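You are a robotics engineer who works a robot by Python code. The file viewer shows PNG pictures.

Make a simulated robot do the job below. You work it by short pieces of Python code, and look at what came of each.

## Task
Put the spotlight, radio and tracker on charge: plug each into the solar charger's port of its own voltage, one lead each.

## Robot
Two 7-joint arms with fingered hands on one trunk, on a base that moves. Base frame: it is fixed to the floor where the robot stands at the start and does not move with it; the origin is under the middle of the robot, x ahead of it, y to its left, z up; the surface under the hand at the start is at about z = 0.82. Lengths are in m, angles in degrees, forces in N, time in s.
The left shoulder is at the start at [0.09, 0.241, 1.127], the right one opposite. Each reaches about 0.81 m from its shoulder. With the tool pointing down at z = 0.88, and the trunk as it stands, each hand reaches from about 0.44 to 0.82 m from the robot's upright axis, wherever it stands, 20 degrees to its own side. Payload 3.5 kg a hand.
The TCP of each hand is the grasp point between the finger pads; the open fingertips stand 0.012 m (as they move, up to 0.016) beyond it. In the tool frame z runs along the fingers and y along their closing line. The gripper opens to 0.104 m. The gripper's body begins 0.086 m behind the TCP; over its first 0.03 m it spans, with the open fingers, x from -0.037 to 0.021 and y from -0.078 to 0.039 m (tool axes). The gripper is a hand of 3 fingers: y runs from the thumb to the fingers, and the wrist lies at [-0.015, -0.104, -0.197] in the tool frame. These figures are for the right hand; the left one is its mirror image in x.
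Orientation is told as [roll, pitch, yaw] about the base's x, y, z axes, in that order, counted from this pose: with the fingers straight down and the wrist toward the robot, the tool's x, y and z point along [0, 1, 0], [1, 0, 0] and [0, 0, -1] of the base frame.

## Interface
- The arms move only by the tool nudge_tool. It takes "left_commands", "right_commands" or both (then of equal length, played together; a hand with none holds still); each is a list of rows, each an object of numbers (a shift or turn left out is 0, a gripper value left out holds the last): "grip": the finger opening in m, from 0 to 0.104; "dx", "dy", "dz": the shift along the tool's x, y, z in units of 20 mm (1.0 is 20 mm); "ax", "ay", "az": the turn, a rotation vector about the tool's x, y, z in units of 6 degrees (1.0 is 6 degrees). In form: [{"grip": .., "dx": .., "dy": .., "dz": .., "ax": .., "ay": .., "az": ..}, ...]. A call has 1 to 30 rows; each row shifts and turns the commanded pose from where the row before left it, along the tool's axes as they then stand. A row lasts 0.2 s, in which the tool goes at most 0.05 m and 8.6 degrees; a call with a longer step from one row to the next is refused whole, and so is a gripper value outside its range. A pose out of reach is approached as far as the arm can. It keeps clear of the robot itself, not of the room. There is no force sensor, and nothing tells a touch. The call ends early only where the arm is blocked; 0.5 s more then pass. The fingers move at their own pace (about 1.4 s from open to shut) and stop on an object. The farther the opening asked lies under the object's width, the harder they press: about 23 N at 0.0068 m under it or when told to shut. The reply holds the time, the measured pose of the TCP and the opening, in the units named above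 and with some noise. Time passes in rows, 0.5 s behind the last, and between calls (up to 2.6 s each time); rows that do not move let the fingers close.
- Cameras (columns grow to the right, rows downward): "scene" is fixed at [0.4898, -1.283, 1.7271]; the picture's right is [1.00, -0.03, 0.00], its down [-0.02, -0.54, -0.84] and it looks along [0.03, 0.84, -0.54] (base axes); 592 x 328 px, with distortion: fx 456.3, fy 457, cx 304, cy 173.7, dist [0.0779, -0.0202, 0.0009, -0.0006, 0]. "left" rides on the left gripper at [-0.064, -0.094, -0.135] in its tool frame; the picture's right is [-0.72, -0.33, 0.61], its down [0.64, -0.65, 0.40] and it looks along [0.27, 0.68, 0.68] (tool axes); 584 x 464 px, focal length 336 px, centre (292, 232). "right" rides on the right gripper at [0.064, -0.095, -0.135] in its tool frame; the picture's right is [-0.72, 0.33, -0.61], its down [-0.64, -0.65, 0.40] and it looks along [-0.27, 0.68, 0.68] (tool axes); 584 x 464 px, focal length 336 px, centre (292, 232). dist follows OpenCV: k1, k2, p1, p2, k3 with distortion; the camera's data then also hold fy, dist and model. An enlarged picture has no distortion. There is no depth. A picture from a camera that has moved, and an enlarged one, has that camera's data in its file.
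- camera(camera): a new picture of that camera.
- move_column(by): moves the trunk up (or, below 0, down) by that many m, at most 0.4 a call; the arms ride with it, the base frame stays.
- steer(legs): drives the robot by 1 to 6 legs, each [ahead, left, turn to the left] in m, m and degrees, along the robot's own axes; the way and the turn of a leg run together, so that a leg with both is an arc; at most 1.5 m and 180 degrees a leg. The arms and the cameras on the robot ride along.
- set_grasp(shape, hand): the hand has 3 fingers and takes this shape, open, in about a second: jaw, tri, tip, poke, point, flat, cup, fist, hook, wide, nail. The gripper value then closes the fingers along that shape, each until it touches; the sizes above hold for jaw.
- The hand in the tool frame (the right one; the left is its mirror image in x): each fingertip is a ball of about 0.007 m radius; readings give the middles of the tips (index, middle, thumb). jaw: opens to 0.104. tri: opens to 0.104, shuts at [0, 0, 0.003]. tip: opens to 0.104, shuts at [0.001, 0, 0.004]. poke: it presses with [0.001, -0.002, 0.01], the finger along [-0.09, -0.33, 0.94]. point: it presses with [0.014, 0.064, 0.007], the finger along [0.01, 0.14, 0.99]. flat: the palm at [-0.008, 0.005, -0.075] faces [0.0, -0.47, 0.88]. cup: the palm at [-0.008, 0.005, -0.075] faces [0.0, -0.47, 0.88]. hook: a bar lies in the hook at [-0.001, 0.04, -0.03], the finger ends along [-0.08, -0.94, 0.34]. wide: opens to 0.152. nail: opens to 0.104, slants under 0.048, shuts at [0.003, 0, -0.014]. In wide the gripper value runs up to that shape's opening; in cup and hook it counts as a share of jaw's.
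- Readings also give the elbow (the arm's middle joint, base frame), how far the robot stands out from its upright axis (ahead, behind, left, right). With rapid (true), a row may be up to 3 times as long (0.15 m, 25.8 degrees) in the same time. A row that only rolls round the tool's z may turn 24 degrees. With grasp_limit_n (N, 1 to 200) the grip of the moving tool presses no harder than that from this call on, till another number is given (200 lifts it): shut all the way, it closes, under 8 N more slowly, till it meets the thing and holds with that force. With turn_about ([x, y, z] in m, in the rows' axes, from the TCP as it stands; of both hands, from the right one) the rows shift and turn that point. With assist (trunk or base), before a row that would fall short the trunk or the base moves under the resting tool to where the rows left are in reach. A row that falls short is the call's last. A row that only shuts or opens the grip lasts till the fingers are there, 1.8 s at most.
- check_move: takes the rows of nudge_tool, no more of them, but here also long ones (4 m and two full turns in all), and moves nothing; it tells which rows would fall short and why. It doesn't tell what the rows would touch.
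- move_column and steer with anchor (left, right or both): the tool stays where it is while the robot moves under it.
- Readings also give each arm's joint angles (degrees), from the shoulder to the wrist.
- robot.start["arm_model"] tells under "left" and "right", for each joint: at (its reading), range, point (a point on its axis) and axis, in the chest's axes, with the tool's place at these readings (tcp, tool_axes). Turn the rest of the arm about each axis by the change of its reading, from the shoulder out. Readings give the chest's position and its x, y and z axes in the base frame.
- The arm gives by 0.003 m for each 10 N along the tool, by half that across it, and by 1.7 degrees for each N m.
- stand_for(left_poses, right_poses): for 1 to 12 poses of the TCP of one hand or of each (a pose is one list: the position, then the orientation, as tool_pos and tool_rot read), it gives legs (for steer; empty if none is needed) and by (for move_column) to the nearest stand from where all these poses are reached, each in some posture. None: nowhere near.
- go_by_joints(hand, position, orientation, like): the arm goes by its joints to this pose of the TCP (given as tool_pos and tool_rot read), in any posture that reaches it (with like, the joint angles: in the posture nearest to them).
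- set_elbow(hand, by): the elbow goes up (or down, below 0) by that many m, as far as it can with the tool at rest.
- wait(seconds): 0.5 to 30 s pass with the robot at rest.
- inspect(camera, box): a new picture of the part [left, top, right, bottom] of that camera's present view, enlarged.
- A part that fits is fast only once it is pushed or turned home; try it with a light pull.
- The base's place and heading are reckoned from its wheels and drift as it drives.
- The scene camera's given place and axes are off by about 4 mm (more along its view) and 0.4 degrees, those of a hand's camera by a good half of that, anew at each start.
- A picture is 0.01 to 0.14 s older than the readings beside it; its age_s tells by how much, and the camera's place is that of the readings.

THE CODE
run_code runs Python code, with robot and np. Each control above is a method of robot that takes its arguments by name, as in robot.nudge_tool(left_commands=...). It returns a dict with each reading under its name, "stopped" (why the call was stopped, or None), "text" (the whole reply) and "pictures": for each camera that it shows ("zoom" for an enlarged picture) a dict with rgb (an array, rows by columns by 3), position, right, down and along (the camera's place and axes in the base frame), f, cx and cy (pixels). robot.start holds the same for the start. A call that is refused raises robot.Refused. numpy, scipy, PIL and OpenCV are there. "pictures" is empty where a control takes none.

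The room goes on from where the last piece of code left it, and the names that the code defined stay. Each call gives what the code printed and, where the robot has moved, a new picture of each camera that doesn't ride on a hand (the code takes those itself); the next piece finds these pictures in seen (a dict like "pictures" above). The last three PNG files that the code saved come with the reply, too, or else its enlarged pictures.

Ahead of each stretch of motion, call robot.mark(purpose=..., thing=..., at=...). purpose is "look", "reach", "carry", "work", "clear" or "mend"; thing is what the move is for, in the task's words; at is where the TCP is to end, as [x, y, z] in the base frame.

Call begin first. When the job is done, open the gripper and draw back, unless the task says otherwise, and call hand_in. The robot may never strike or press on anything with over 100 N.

Request:
begin()

```text
The code runs in /workdir/runs/start0.
time_s: 0.0
left_tool_pos: [0.4923, 0.0522, 1.281]
left_tool_rot: [0.0, -0.1, 0.0]
left_gripper_width: 0.1039
left_shape: jaw
left_fingertips: [[-0.0062, 0.0578, 0.0027], [0.0118, 0.0587, 0.0048], [0.0004, -0.0588, 0.0014]]
left_joint angles: [133.4, 11.6, -61.7, 76.3, 77.9, -115.2, 60.7]
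left_elbow: [0.3359, 0.2776, 1.2986]
right_tool_pos: [0.4115, -0.2701, 1.1893]
right_tool_rot: [0.0, 0.0, 0.1]
right_gripper_width: 0.1039
right_shape: jaw
right_fingertips: [[0.0059, 0.0579, 0.003], [-0.0117, 0.0594, 0.0053], [0.0001, -0.0588, 0.0024]]
right_joint angles: [118.3, 57.8, -49.8, 119.5, 92.0, -115.2, 58.4]
right_elbow: [0.2549, -0.4822, 1.195]
trunk travel left (down, up): [-0.225, 0.529]
robot x, y, heading: [0.001, -0.0013, 0.1]
stands out: [0.569, 0.24, 0.351, 0.559]
chest position: [0.0699, -0.0002, 1.1303]
chest axes: [[0.9807, 0.0, -0.1953], [0.0, 1.0, 0.0], [0.1953, 0.0, 0.9807]]
at 0 s; pictures: scene
```

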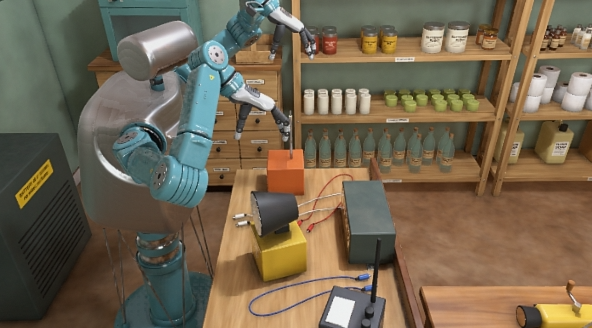

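```python
from PIL import Image
import cv2, json
print(robot.start.keys())
print(robot.start['text'] if 'text' in robot.start else '')
print(json.dumps(robot.start['arm_model'],default=str))
def sv(p,name,s=1):
    im=Image.fromarray(p['rgb'])
    if s!=1: im=im.resize((int(im.width*s),int(im.height*s)),Image.LANCZOS)
    im.save(name)
r=robot.inspect(camera='scene',box=[190,130,420,328]); z0=r['pictures']['zoom']; sv(z0,'a.png'); print(z0['rgb'].shape, {k:v for k,v in z0.items() if k!='rgb'})
r=robot.camera(camera='left'); L0=r['pictures']['left']; sv(L0,'b.png',1.5)
r=robot.camera(camera='right'); R0=r['pictures']['right']; sv(R0,'c.png',1.5)
print({k:v for k,v in L0.items() if k!='rgb'})
```

```text
dict_keys(['stopped', 'text', 'time_s', 'left_tool_pos', 'left_tool_rot', 'left_gripper_width', 'left_shape', 'left_fingertips', 'left_joint angles', 'left_elbow', 'right_tool_pos', 'right_tool_rot', 'right_gripper_width', 'right_shape', 'right_fingertips', 'right_joint angles', 'right_elbow', 'trunk travel left (down, up)', 'robot x, y, heading', 'stands out', 'chest position', 'chest axes', 'pictures', 'arm_model'])
time_s: 0.0
left_tool_pos: [0.4923, 0.0522, 1.281]
left_tool_rot: [0.0, -0.1, 0.0]
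left_gripper_width: 0.1039
left_shape: jaw
left_fingertips: [[-0.0062, 0.0578, 0.0027], [0.0118, 0.0587, 0.0048], [0.0004, -0.0588, 0.0014]]
left_joint angles: [133.4, 11.6, -61.7, 76.3, 77.9, -115.2, 60.7]
left_elbow: [0.3359, 0.2776, 1.2986]
right_tool_pos: [0.4115, -0.2701, 1.1893]
right_tool_rot: [0.0, 0.0, 0.1]
right_gripper_width: 0.1039
right_shape: jaw
right_fingertips: [[0.0059, 0.0579, 0.003], [-0.0117, 0.0594, 0.0053], [0.0001, -0.0588, 0.0024]]
right_joint angles: [118.3, 57.8, -49.8, 119.5, 92.0, -115.2, 58.4]
right_elbow: [0.2549, -0.4822, 1.195]
trunk travel left (down, up): [-0.225, 0.529]
robot x, y, heading: [0.001, -0.0013, 0.1]
stands out: [0.569, 0.24, 0.351, 0.559]
chest position: [0.0699, -0.0002, 1.1303]
chest axes: [[0.9807, 0.0, -0.1953], [0.0, 1.0, 0.0], [0.1953, 0.0, 0.9807]]
{"left": {"at": [133.38, 11.64, -61.7, 76.27, 77.9, -115.17, 60.74], "range": [[-66.0, 170.0], [-23.0, 147.0], [-147.0, 147.0], [2.0, 144.0], [-164.0, 164.0], [-115.0, 115.0], [-172.0, 172.0]], "point": [[0.02, 0.1735, 0.0], [0.02, 0.2405, 0.0], [0.0844, 0.2588, 0.0609], [0.229, 0.2766, 0.2163], [0.2483, 0.2178, 0.2865], [0.2441, 0.0682, 0.4025], [0.2852, 0.0683, 0.3659]], "axis": [[0.0, -1.0, 0.0], [-0.6869, 0.0, 0.7268], [-0.7118, -0.2018, -0.6727], [0.6743, -0.4644, -0.5742], [0.022, 0.7898, -0.613], [-0.5804, -0.4891, -0.6511], [-0.7461, -0.0009, 0.6658]], "slides": [false, false, false, false, false, false, false], "tcp": [0.3851, 0.0533, 0.2295], "tool_axes": [[-0.0009, 1.0, 0.0003], [0.9808, 0.0008, 0.1952], [0.1952, 0.0005, -0.9808]]}, "right": {"at": [118.3, 57.83, -49.82, 119.5, 92.0, -115.17, 58.4], "range": [[-66.0, 170.0], [-23.0, 147.0], [-147.0, 147.0], [2.0, 144.0], [-164.0, 164.0], [-115.0, 115.0], [-172.0, 172.0]], "point": [[0.02, -0.1735, 0.0], [0.02,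 -0.2405, 0.0], [0.0624, -0.3171, 0.0228], [0.169, -0.4841, 0.1013], [0.1843, -0.4309, 0.1767], [0.184, -0.2849, 0.2973], [0.225, -0.2849, 0.2607]], "axis": [[0.0, -1.0, 0.0], [0.4741, 0.0, -0.8805], [0.4689, -0.8464, 0.2525], [-0.8431, -0.3436, 0.4138], [-0.0015, 0.7709, 0.637], [0.567, -0.5241, 0.6355], [0.7462, -0.0001, -0.6657]], "slides": [false, false, false, false, false, false, false], "tcp": [0.325, -0.2698, 0.1242], "tool_axes": [[0.0001, 1.0, 0.0], [0.9807, -0.0001, 0.1953], [0.1953, 0.0, -0.9807]]}}
(328, 592, 3) {'position': array([ 0.4898, -1.283 ,  1.7271]), 'right': array([ 0.9995, -0.0315,  0.    ]), 'down': array([-0.017 , -0.5374, -0.8432]), 'along': array([ 0.0266,  0.8427, -0.5377]), 'f': 763.0, 'cx': 294.2, 'cy': 72.8, 'age_s': 0.041}
{'position': array([ 0.3976, -0.0114,  1.4161]), 'right': array([-0.3256, -0.7208, -0.6119]), 'down': array([-0.6539,  0.6391, -0.4049]), 'along': array([ 0.6829,  0.2683, -0.6795]), 'f': 335.9, 'cx': 292.0, 'cy': 232.0, 'age_s': 0.019}
at 0 s; pictures: a.png, b.png, c.png
```

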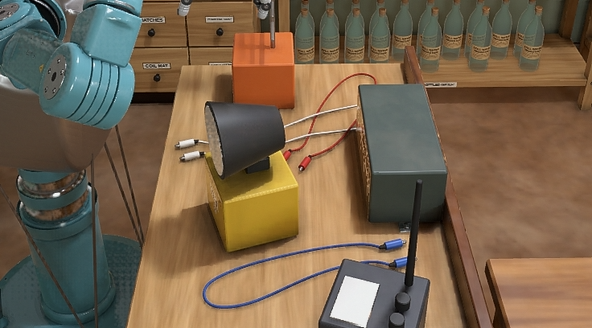

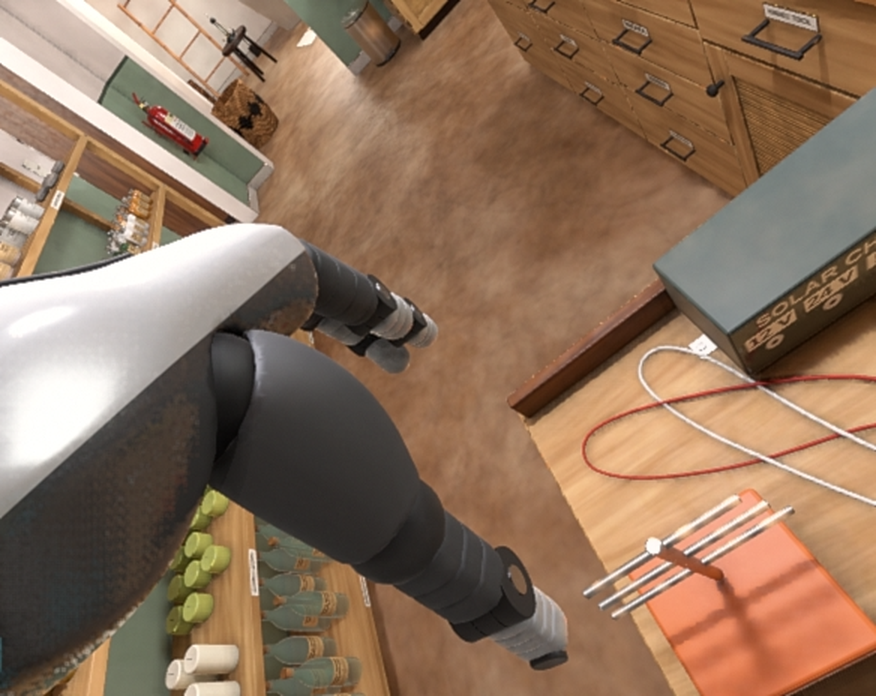

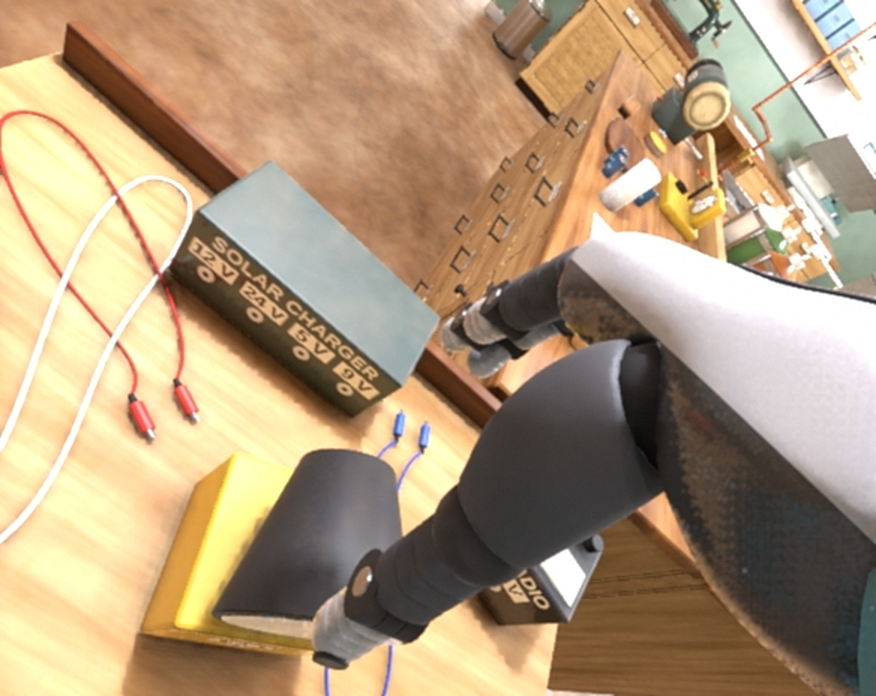

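```python
def zoom(cam,box,name=None,s=1):
    r=robot.inspect(camera=cam,box=[int(b) for b in box]); z=r['pictures']['zoom']
    if name: sv(z,name,s)
    return z
zA=zoom('right',[100,130,290,290],'a.png',1.5)
zB=zoom('right',[60,230,160,310],'b.png',1.5)
zC=zoom('right',[300,340,420,440],'c.png',1.5)
```

```text
at 0 s; pictures: a.png, b.png, c.png
```

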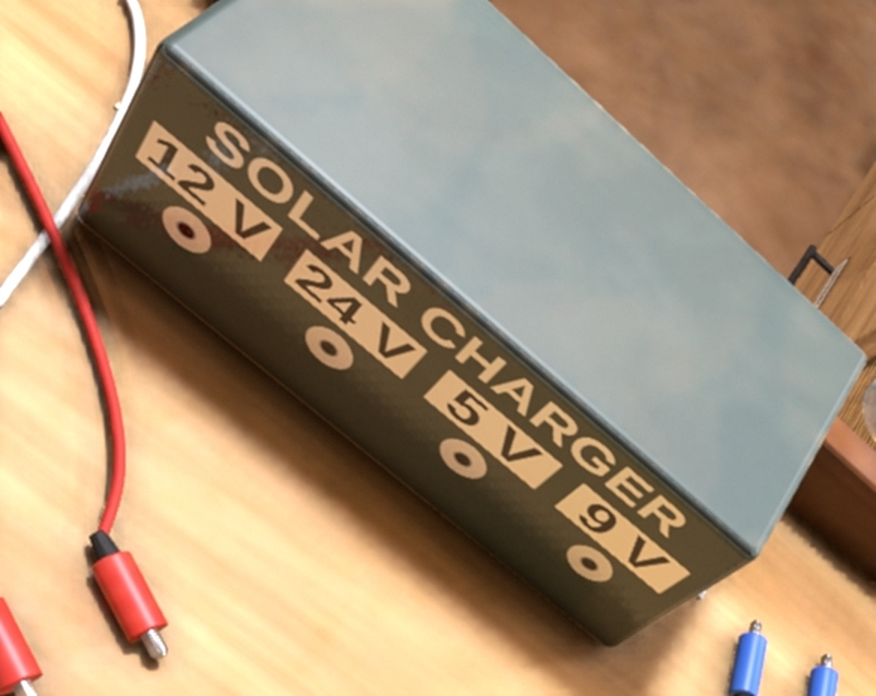

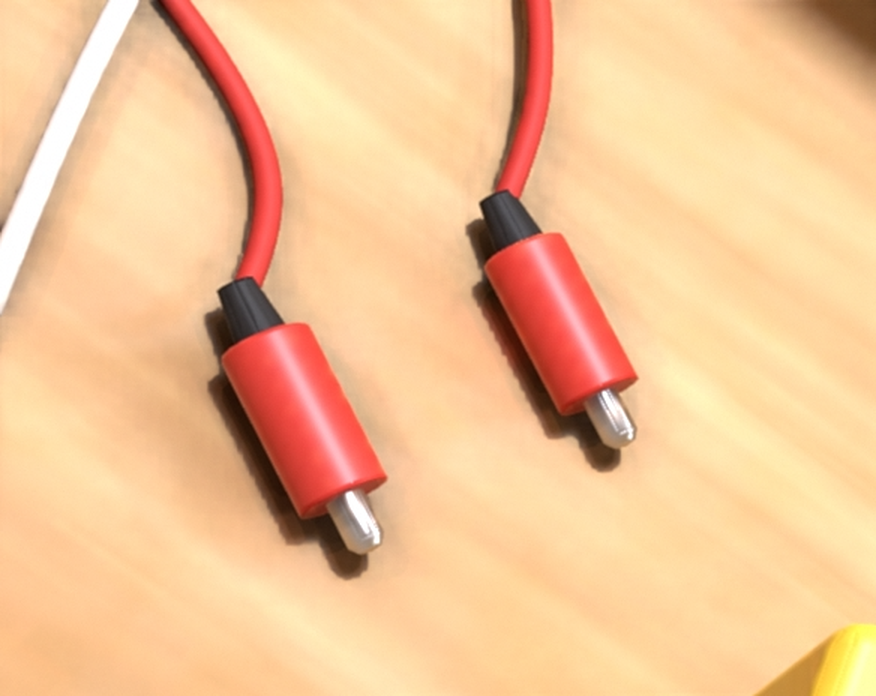

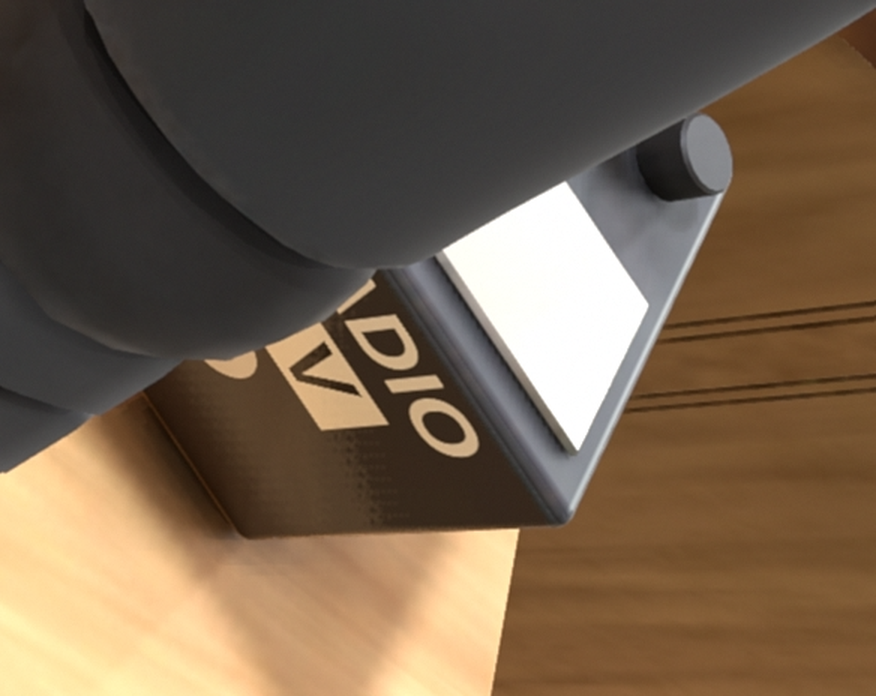

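```python
zD=zoom('right',[80,370,240,464],'a.png',1.5)
zE=zoom('scene',[225,165,345,245],'b.png',2)
zF=zoom('scene',[240,248,420,328],'c.png',2)
```

```text
at 0 s; pictures: a.png, b.png, c.png
```

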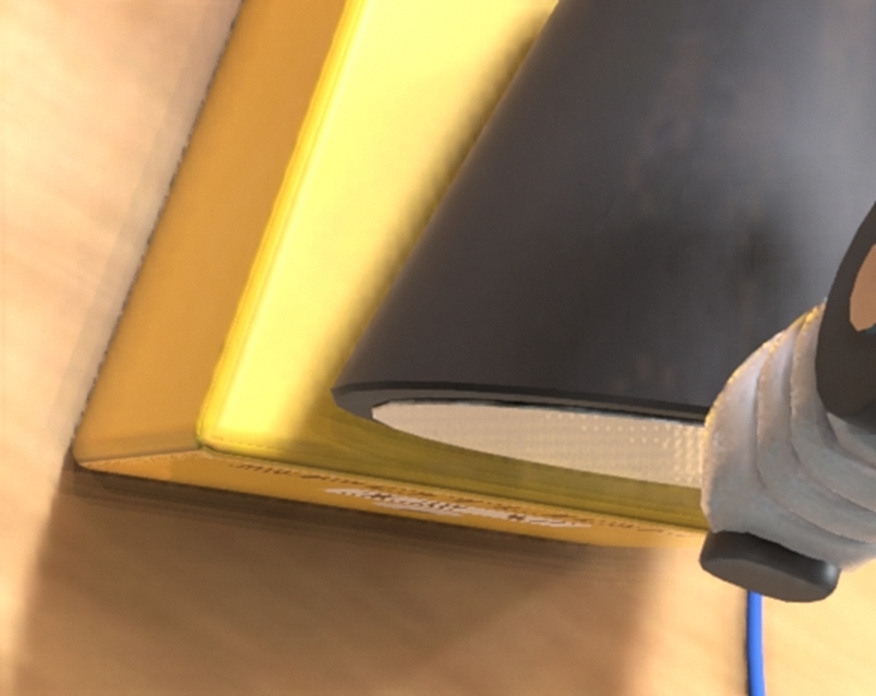

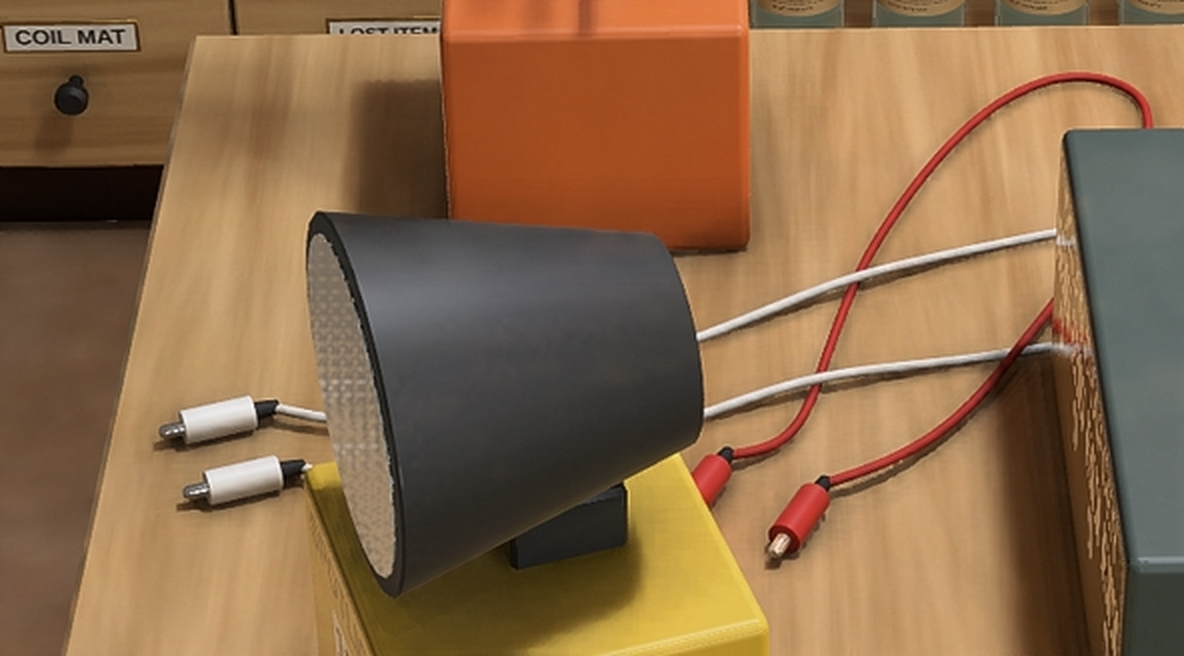

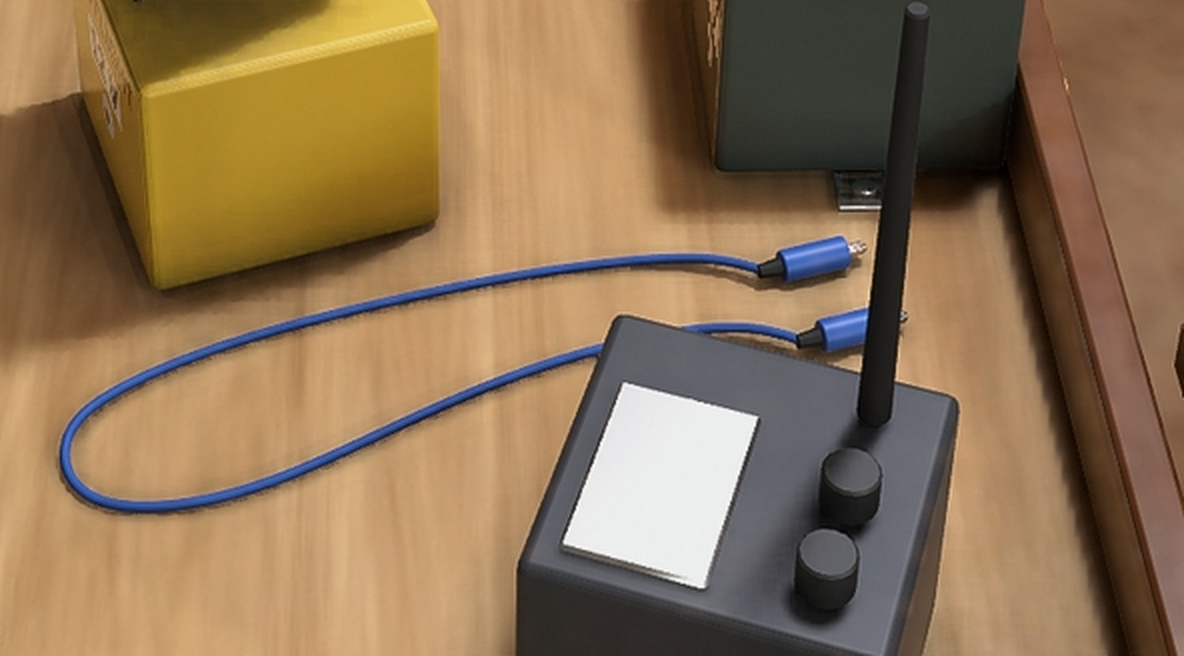

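```python
np.set_printoptions(precision=4,suppress=True,linewidth=160)
def ray(p,u,v,s=1):
    u=(u+0.5)/s-0.5; v=(v+0.5)/s-0.5
    d=np.array(p['along'])+np.array(p['right'])*(u-p['cx'])/p['f']+np.array(p['down'])*(v-p['cy'])/p['f']
    return np.array(p['position'],float), d/np.linalg.norm(d)
def onz(p,u,v,z,s=1):
    o,d=ray(p,u,v,s); return o+d*(z-o[2])/d[2]
def tri(*rays):
    A=np.zeros((3,3));b=np.zeros(3)
    for o,d in rays:
        M=np.eye(3)-np.outer(d,d);A+=M;b+=M@o
    x=np.linalg.solve(A,b)
    return x,[round(float(np.linalg.norm(np.cross(x-o,d))),4) for o,d in rays]
def proj(p,X,s=1):
    d=np.array(X)-p['position']; z=d@p['along']
    return np.array([(p['cx']+p['f']*(d@p['right'])/z+0.5)*s-0.5,(p['cy']+p['f']*(d@p['down'])/z+0.5)*s-0.5])
print('red2 tip',tri(ray(zB,625,440,1.5),ray(zE,773,553,2)))
print('red2 boot',tri(ray(zB,497,197,1.5),ray(zE,826,481,2)))
print('red1 boot',tri(ray(zB,236,284,1.5),ray(zE,729,452,2)))
print('blue1 tip',tri(ray(zA,756,622,1.5),ray(zF,866,246,2)))
print('blue2 tip',tri(ray(zA,827,655,1.5),ray(zF,908,316,2)))
print('charger bottom near corner',tri(ray(zA,610,645,1.5),ray(zF,716,170,2)))
print('charger top near corner',tri(ray(zA,753,555,1.5),ray(zE,1129,562,2)))
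print('charger top far corner',tri(ray(zA,163,47,1.5),ray(zE,1066,131,2),ray(L0,728,333,1.5)))
print('charger top near back',tri(ray(zA,865,355,1.5),ray(z0,445,165)))
print('yellow top',tri(ray(zD,203,443,1.5),ray(zE,305,467,2)))
print('radio top',tri(ray(zC,568,518,1.5),ray(zF,520,570,2)))
```

```text
red2 tip (array([ 0.5297, -0.2141,  0.833 ]), [0.0034, 0.0034])
red2 boot (array([ 0.551 , -0.1731,  0.8329]), [0.0038, 0.0038])
red1 boot (array([ 0.5148, -0.1547,  0.8334]), [0.0038, 0.0038])
blue1 tip (array([ 0.696 , -0.3956,  0.8311]), [0.0044, 0.0044])
blue2 tip (array([ 0.707 , -0.4338,  0.8306]), [0.0042, 0.0042])
charger bottom near corner (array([ 0.6413, -0.3448,  0.8277]), [0.0032, 0.0032])
charger top near corner (array([ 0.6405, -0.3437,  0.9333]), [0.0039, 0.0039])
charger top far corner (array([ 0.6449, -0.0907,  0.9325]), [0.0039, 0.0058, 0.0024])
charger top near back (array([ 0.756, -0.343,  0.941]), [0.0074, 0.0074])
yellow top (array([ 0.3699, -0.285 ,  0.9352]), [0.0022, 0.0022])
radio top (array([ 0.5402, -0.6335,  0.9314]), [0.0019, 0.0019])
at 0 s; pictures: none, as the robot has not moved
```

```python
def ortho(p,z,x0=0.2,x1=0.85,y0=-0.75,y1=0.3,res=0.001):
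    xs=np.arange(x1,x0,-res); ys=np.arange(y1,y0,-res)
    X,Y=np.meshgrid(xs,ys,indexing='ij')
    D=np.stack([X,Y,np.full_like(X,z)],-1)-p['position']
    zz=D@p['along']; u=p['cx']+p['f']*(D@p['right'])/zz; v=p['cy']+p['f']*(D@p['down'])/zz
    u[zz<0.02]=-1
    im=cv2.remap(p['rgb'],u.astype(np.float32),v.astype(np.float32),cv2.INTER_CUBIC)
    im=np.ascontiguousarray(im)
    st=0.05
    for x in np.arange(np.ceil(x0/st)*st,x1,st):
        r=int(round((x1-x)/res)); im[max(r,0):r+1,::4]=(0,255,255); cv2.putText(im,'%.2f'%x,(2,r-2),0,0.4,(0,255,255),1)
    for y in np.arange(np.ceil(y0/st)*st,y1,st):
        c=int(round((y1-y)/res)); im[::4,max(c,0):c+1]=(0,255,255); cv2.putText(im,'%.2f'%y,(c+2,12),0,0.4,(0,255,255),1)
    return im
Image.fromarray(ortho(z0,0.823)).save('a.png')
Image.fromarray(ortho(R0,0.823)).save('b.png')
Image.fromarray(ortho(L0,0.823)).save('c.png')
```

```text
at 0 s; pictures: a.png, b.png, c.png
```

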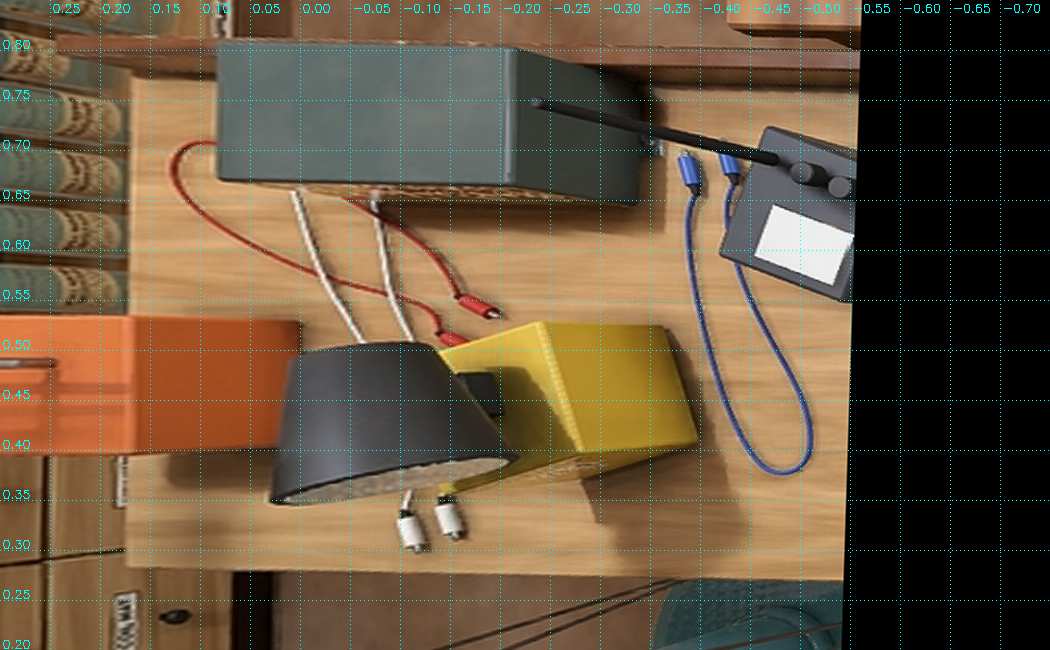

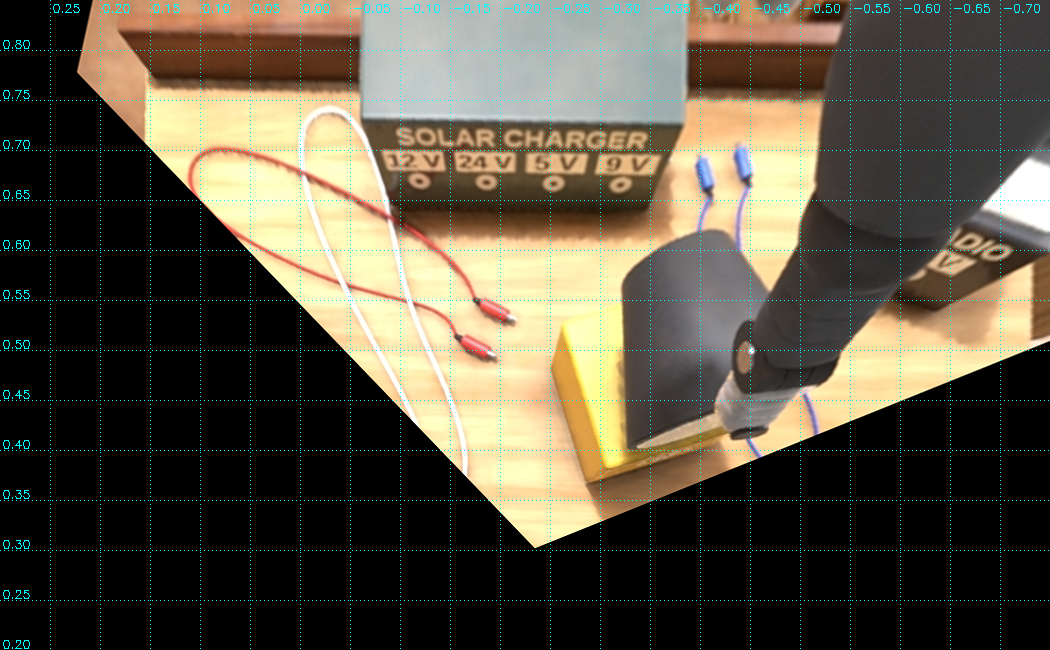

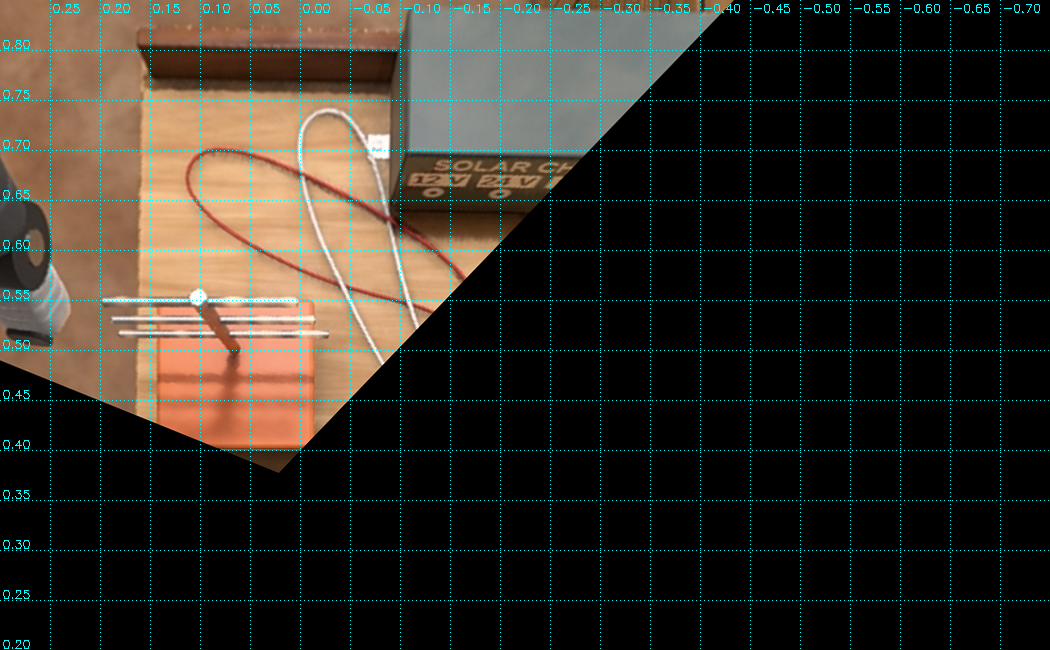

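```python
zG=zoom('scene',[205,55,325,155],'a.png',2)
zH=zoom('scene',[235,0,335,70],'b.png',2)
zI=zoom('right',[20,90,160,260],'c.png',1.5)
```

```text
at 0 s; pictures: a.png, b.png, c.png
```

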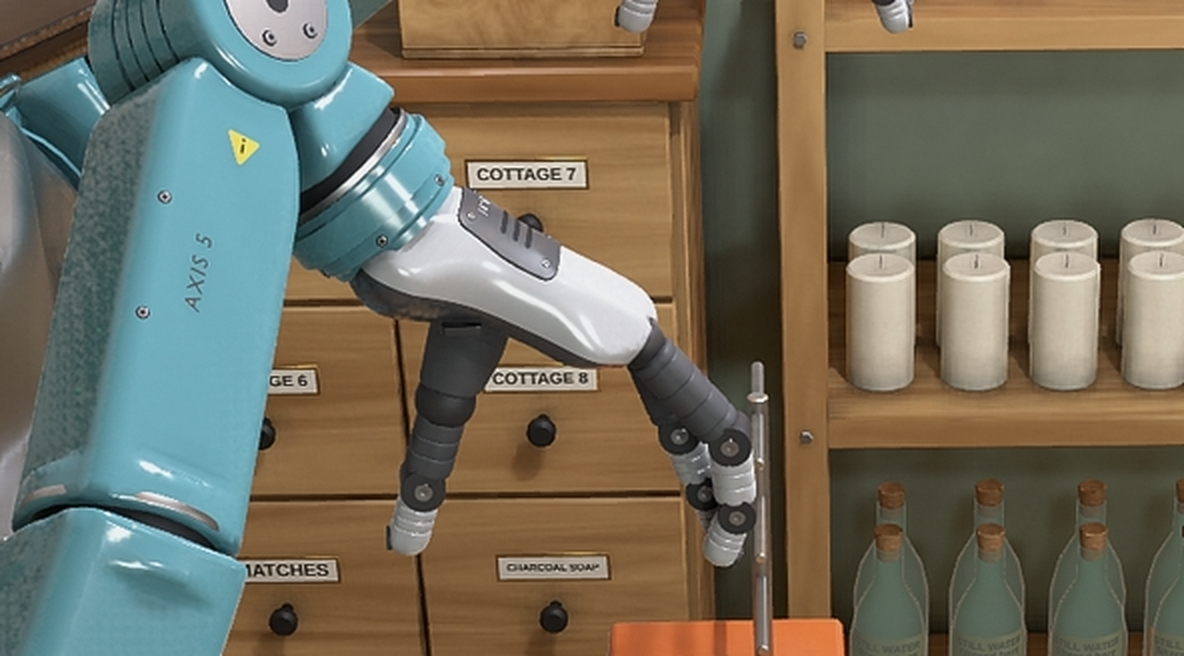

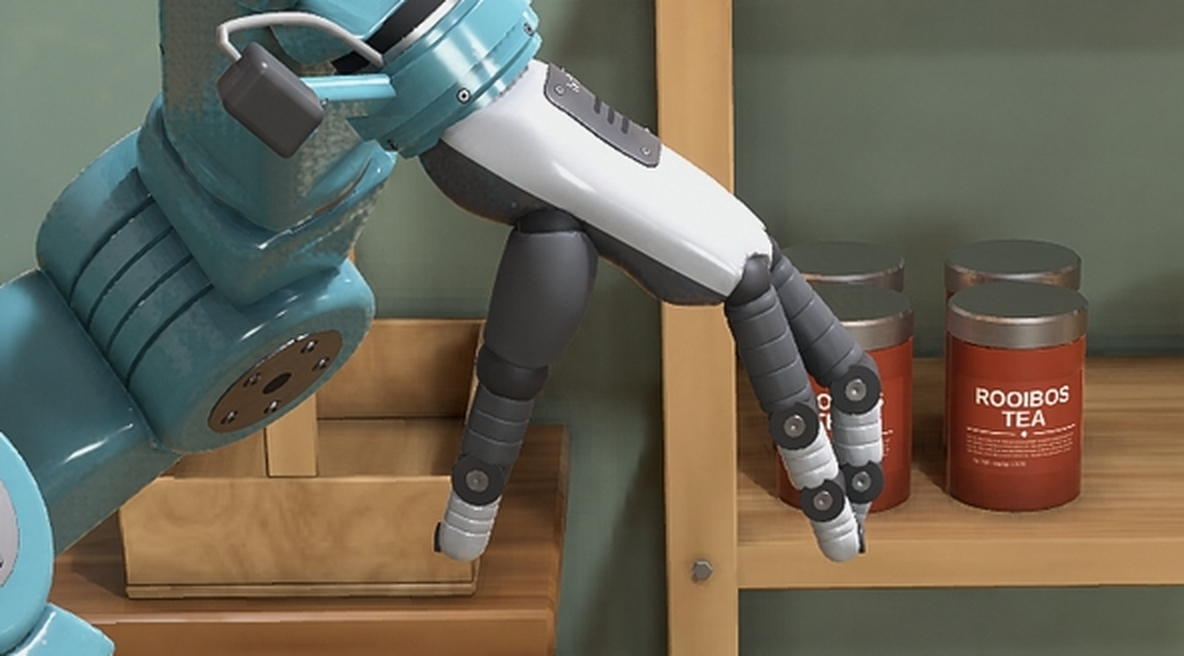

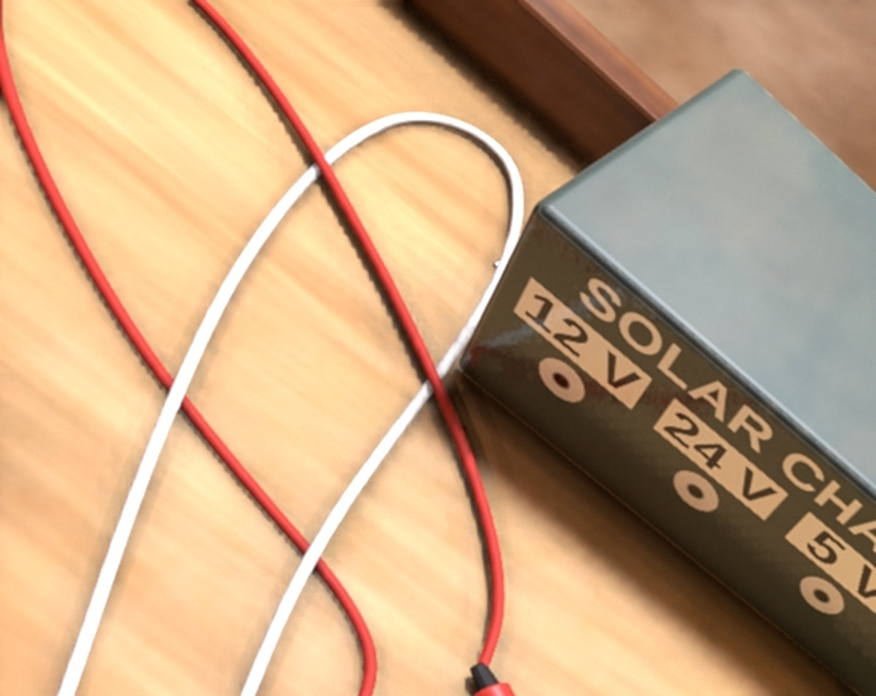

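```python
def P(p,u,v,s,z=0.827): return onz(p,u,v,z,s)
for nm,pts in dict(red1=[(236,284),(264,340),(345,498),(368,548)],red2=[(497,197),(524,250),(598,395),(622,443)]).items():
    X=[P(zB,*q,1.5) for q in pts]; print(nm,X,[np.linalg.norm(X[i+1]-X[i]) for i in range(3)])
o,d=ray(zB,305,420,1.5); dist=(0.827-o[2])/d[2]; mm=dist*(d@zB['along'])/zB['f']/1.5
print('mm/px',mm*1000,'body dia',np.hypot(386-299,478-515)*mm,'pin',np.hypot(363-327,490-505)*mm)
zJ=zoom('right',[250,265,300,315],'a.png',1.5)
zK=zoom('scene',[228,205,268,232],'b.png',2)
zL=zoom('scene',[350,266,390,298],'c.png',2)
def onplane(p,u,v,P0,n,s=1):
    o,d=ray(p,u,v,s); return o+d*((np.array(P0)-o)@n)/(d@n)
print('table corner pts', P(zA,610,645,1.5,0.82),P(zA,78,215,1.5,0.82))
for q in [(187,230),(329,347),(463,458),(590,563)]:
    print(onplane(zA,*q,[0.642,0,0],np.array([1,0,0]),1.5))
print(tri(ray(zA,187,230,1.5),ray(L0,775,342,1.5)),tri(ray(zA,329,347,1.5),ray(L0,833,301,1.5)))
```

```text
red1 [array([ 0.5134, -0.1553,  0.827 ]), array([ 0.5088, -0.1641,  0.827 ]), array([ 0.496, -0.189,  0.827]), array([ 0.4917, -0.1965,  0.827 ])] [np.float64(0.009956141330801619), np.float64(0.0280236186020285), np.float64(0.008666186933848775)]
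red2 [array([ 0.5497, -0.174 ,  0.827 ]), array([ 0.545 , -0.1829,  0.827 ]), array([ 0.5323, -0.2071,  0.827 ]), array([ 0.5281, -0.215 ,  0.827 ])] [np.float64(0.010066407698721835), np.float64(0.027382856648181263), np.float64(0.008981354430562949)]
mm/px 0.15564707368578165 body dia 0.014715029432747103 pin 0.006070235873745484
table corner pts [ 0.6427 -0.3475  0.82  ] [ 0.6466 -0.0909  0.82  ]
[ 0.642  -0.1266  0.8623]
[ 0.642  -0.1881  0.861 ]
[ 0.642  -0.2504  0.8593]
[ 0.642  -0.3133  0.8577]
(array([ 0.6416, -0.1257,  0.8608]), [0.0014, 0.0014]) (array([ 0.6397, -0.1878,  0.863 ]), [0.0008, 0.0008])
at 0 s; pictures: a.png, b.png, c.png
```

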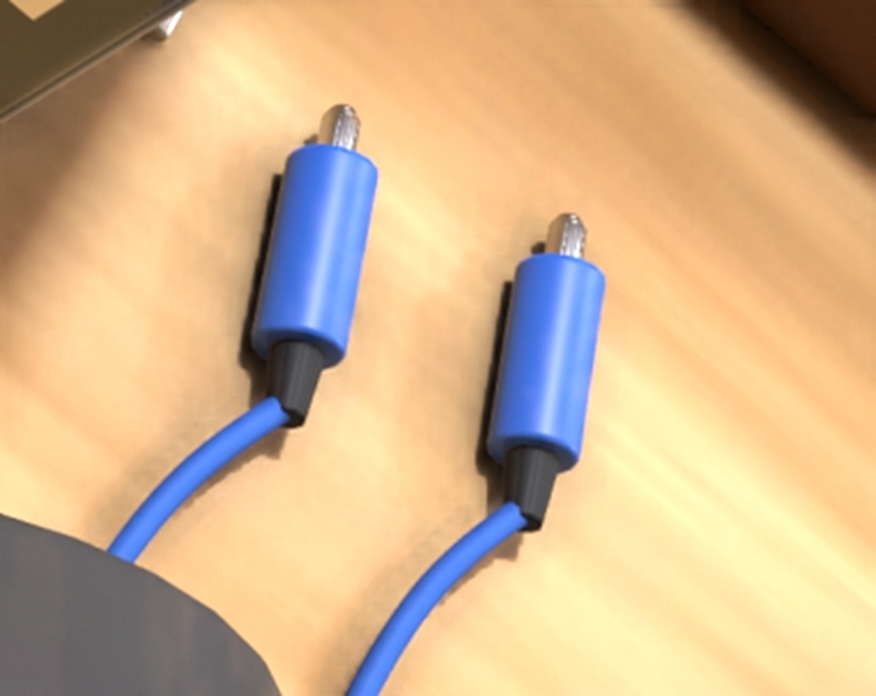

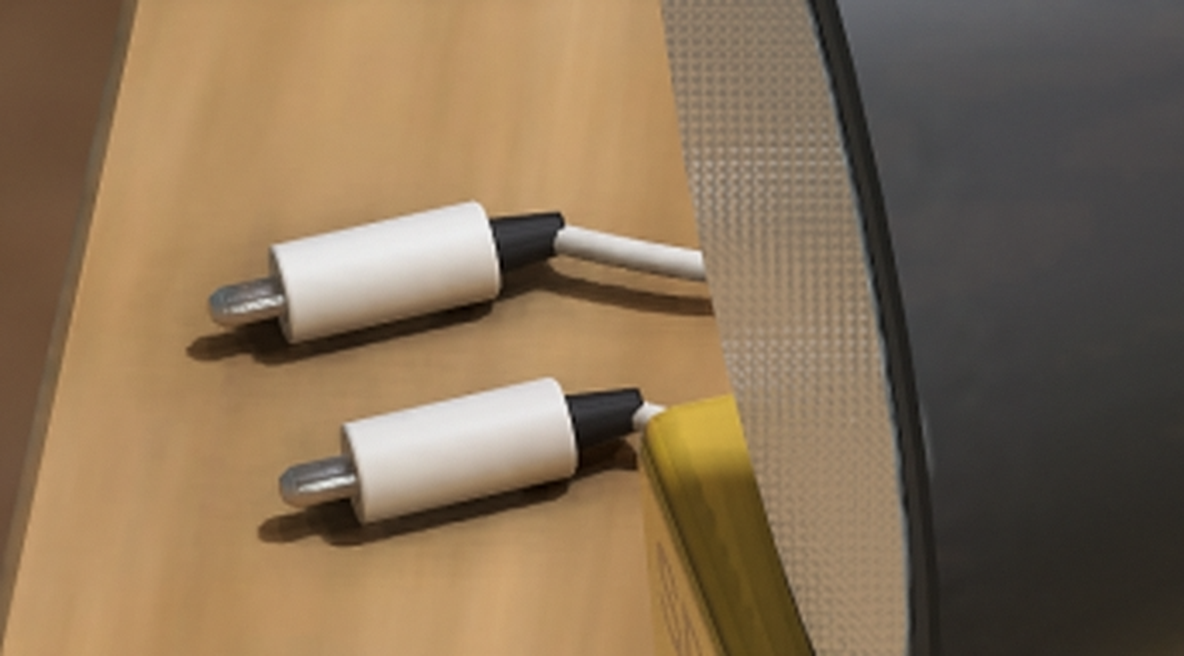

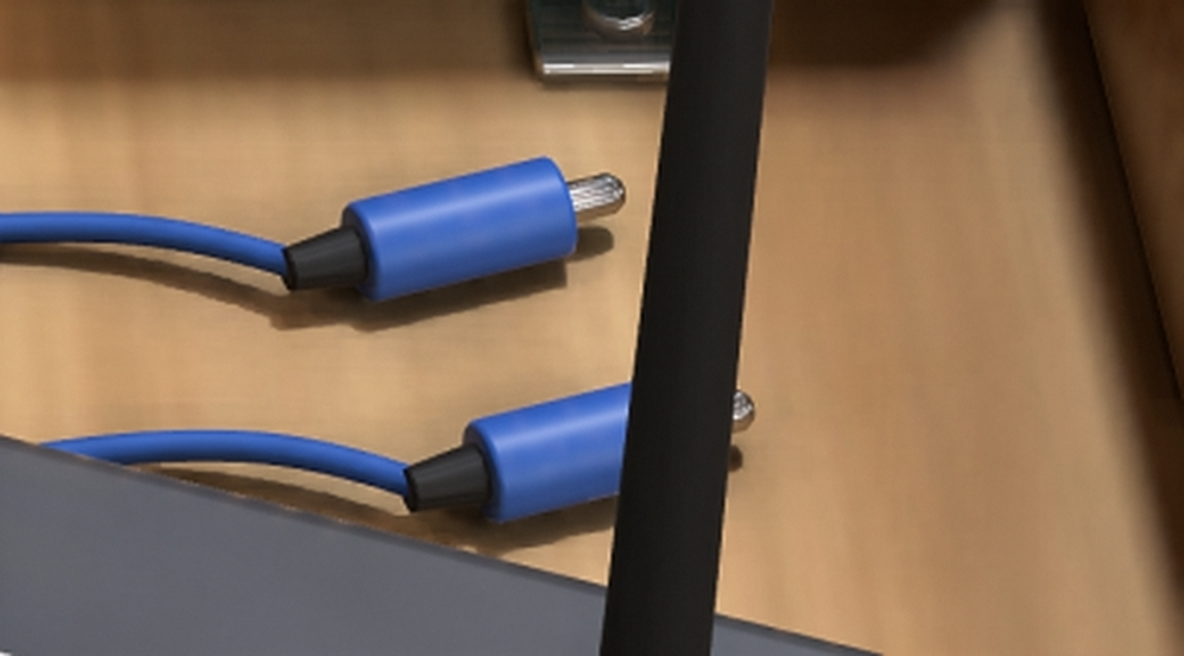

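```python
# scene camera offset against the hand cameras: look at residuals
def sc(p,u,v,z,s): return onz(p,u,v,z,s)
print('yellow bottom', [sc(zF,*q,0.82,2) for q in [(160,292),(438,222),(78,95)]], P(zD,76,462,1.5,0.82))
print('yellow top', [sc(zF,*q,0.93,2) for q in [(143,92),(437,22)]], sc(zE,305,467,0.93,2), sc(zE,680,455,0.93,2), P(zD,203,443,1.5,0.93),P(R0,236,453,1.5,0.93))
print('radio top', [sc(zF,*q,0.93,2) for q in [(617,316),(960,396),(519,568)]],P(zC,568,518,1.5,0.93), 'bottom',P(zC,243,538,1.5,0.82))
print('radio ant base', sc(zF,874,420,0.93,2),'knobs',sc(zF,850,510,0.93,2),sc(zF,827,592,0.93,2))
b=sc(zF,874,420,0.93,2); print('ant top',tri(ray(zF,917,8,2),(b,np.array([0,0,1.]))))
print('orange bottom',[sc(zE,*q,0.82,2) for q in [(748,249)]],'top',[sc(zE,*q,0.93,2) for q in [(445,38),(748,33)]], [P(L0,*q,1.5,0.93) for q in [(752,491),(630,577),(874,625)]])
print('mast base',P(L0,720,576,1.5,0.93)); b=P(L0,720,576,1.5,0.93); print('mast top',tri(ray(L0,654,546,1.5),(b,np.array([0,0,1.]))), tri(ray(L0,654,546,1.5),ray(zG,758,366,2)))
print('rods',[tri(ray(L0,*a,1.5),ray(zG,*c,2)) for a,c in [((739,498),(760,465)),((587,593),(757,365))]])
print('table edge',[sc(z0,*q,0.82,1) for q in [(177,66),(128,326),(405,64)]], P(zC,519,530,1.5,0.82),P(zC,492,690,1.5,0.82))
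def rectify(p,C,right,w,h,res=0.0003):
    us=np.arange(-w/2,w/2,res); vs=np.arange(h/2,-h/2,-res)
    U,V=np.meshgrid(us,vs)
    X=np.array(C)+U[...,None]*np.array(right)+V[...,None]*np.array([0,0,1.])
    D=X-p['position']; zz=D@p['along']; u=p['cx']+p['f']*(D@p['right'])/zz; v=p['cy']+p['f']*(D@p['down'])/zz
    return cv2.remap(p['rgb'],u.astype(np.float32),v.astype(np.float32),cv2.INTER_CUBIC)
zM=zoom('scene',[235,222,290,284],'a.png',2)
zN=zoom('right',[130,405,200,445],'b.png',1.5)
zO=zoom('scene',[255,100,315,175],'c.png',2)
```

```text
yellow bottom [array([ 0.4107, -0.3978,  0.82  ]), array([ 0.5255, -0.3616,  0.82  ]), array([ 0.3697, -0.2785,  0.82  ])] [ 0.3683 -0.288   0.82  ]
yellow top [array([ 0.4093, -0.3994,  0.93  ]), array([ 0.5248, -0.3619,  0.93  ])] [ 0.3713 -0.2778  0.93  ] [ 0.4984 -0.2753  0.93  ] [ 0.3684 -0.2865  0.93  ] [ 0.4823 -0.2508  0.93  ]
radio top [array([ 0.5831, -0.5219,  0.93  ]), array([ 0.6982, -0.5626,  0.93  ]), array([ 0.5418, -0.6307,  0.93  ])] [ 0.539 -0.635  0.93 ] bottom [ 0.5392 -0.638   0.82  ]
radio ant base [ 0.6668 -0.5724  0.93  ] knobs [ 0.6528 -0.6106  0.93  ] [ 0.6404 -0.6433  0.93  ]
ant top (array([ 0.6661, -0.5722,  1.1134]), [0.0007, 0.0007])
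orange bottom [array([0.5303, 0.0011, 0.82  ])] top [array([ 0.4087, -0.0046,  0.93  ]), array([ 0.5301, -0.0046,  0.93  ])] [array([ 0.5196, -0.0112,  0.93  ]), array([0.5138, 0.1146, 0.93  ]), array([ 0.4119, -0.0128,  0.93  ])]
mast base [0.4804 0.0508 0.93  ]
mast top (array([0.4808, 0.0503, 1.0958]), [0.0006, 0.0006]) (array([0.4825, 0.0476, 1.1131]), [0.0058, 0.0058])
rods [(array([ 0.4847, -0.003 ,  1.0862]), [0.0037, 0.0037]), (array([0.4843, 0.1026, 1.089 ]), [0.0034, 0.0034])]
table edge [array([0.2729, 0.1753, 0.82  ]), array([ 0.2715, -0.5382,  0.82  ]), array([0.7852, 0.1676, 0.82  ])] [ 0.5879 -0.7358  0.82  ] [ 0.545  -0.7351  0.82  ]
at 0 s; pictures: a.png, b.png, c.png
```

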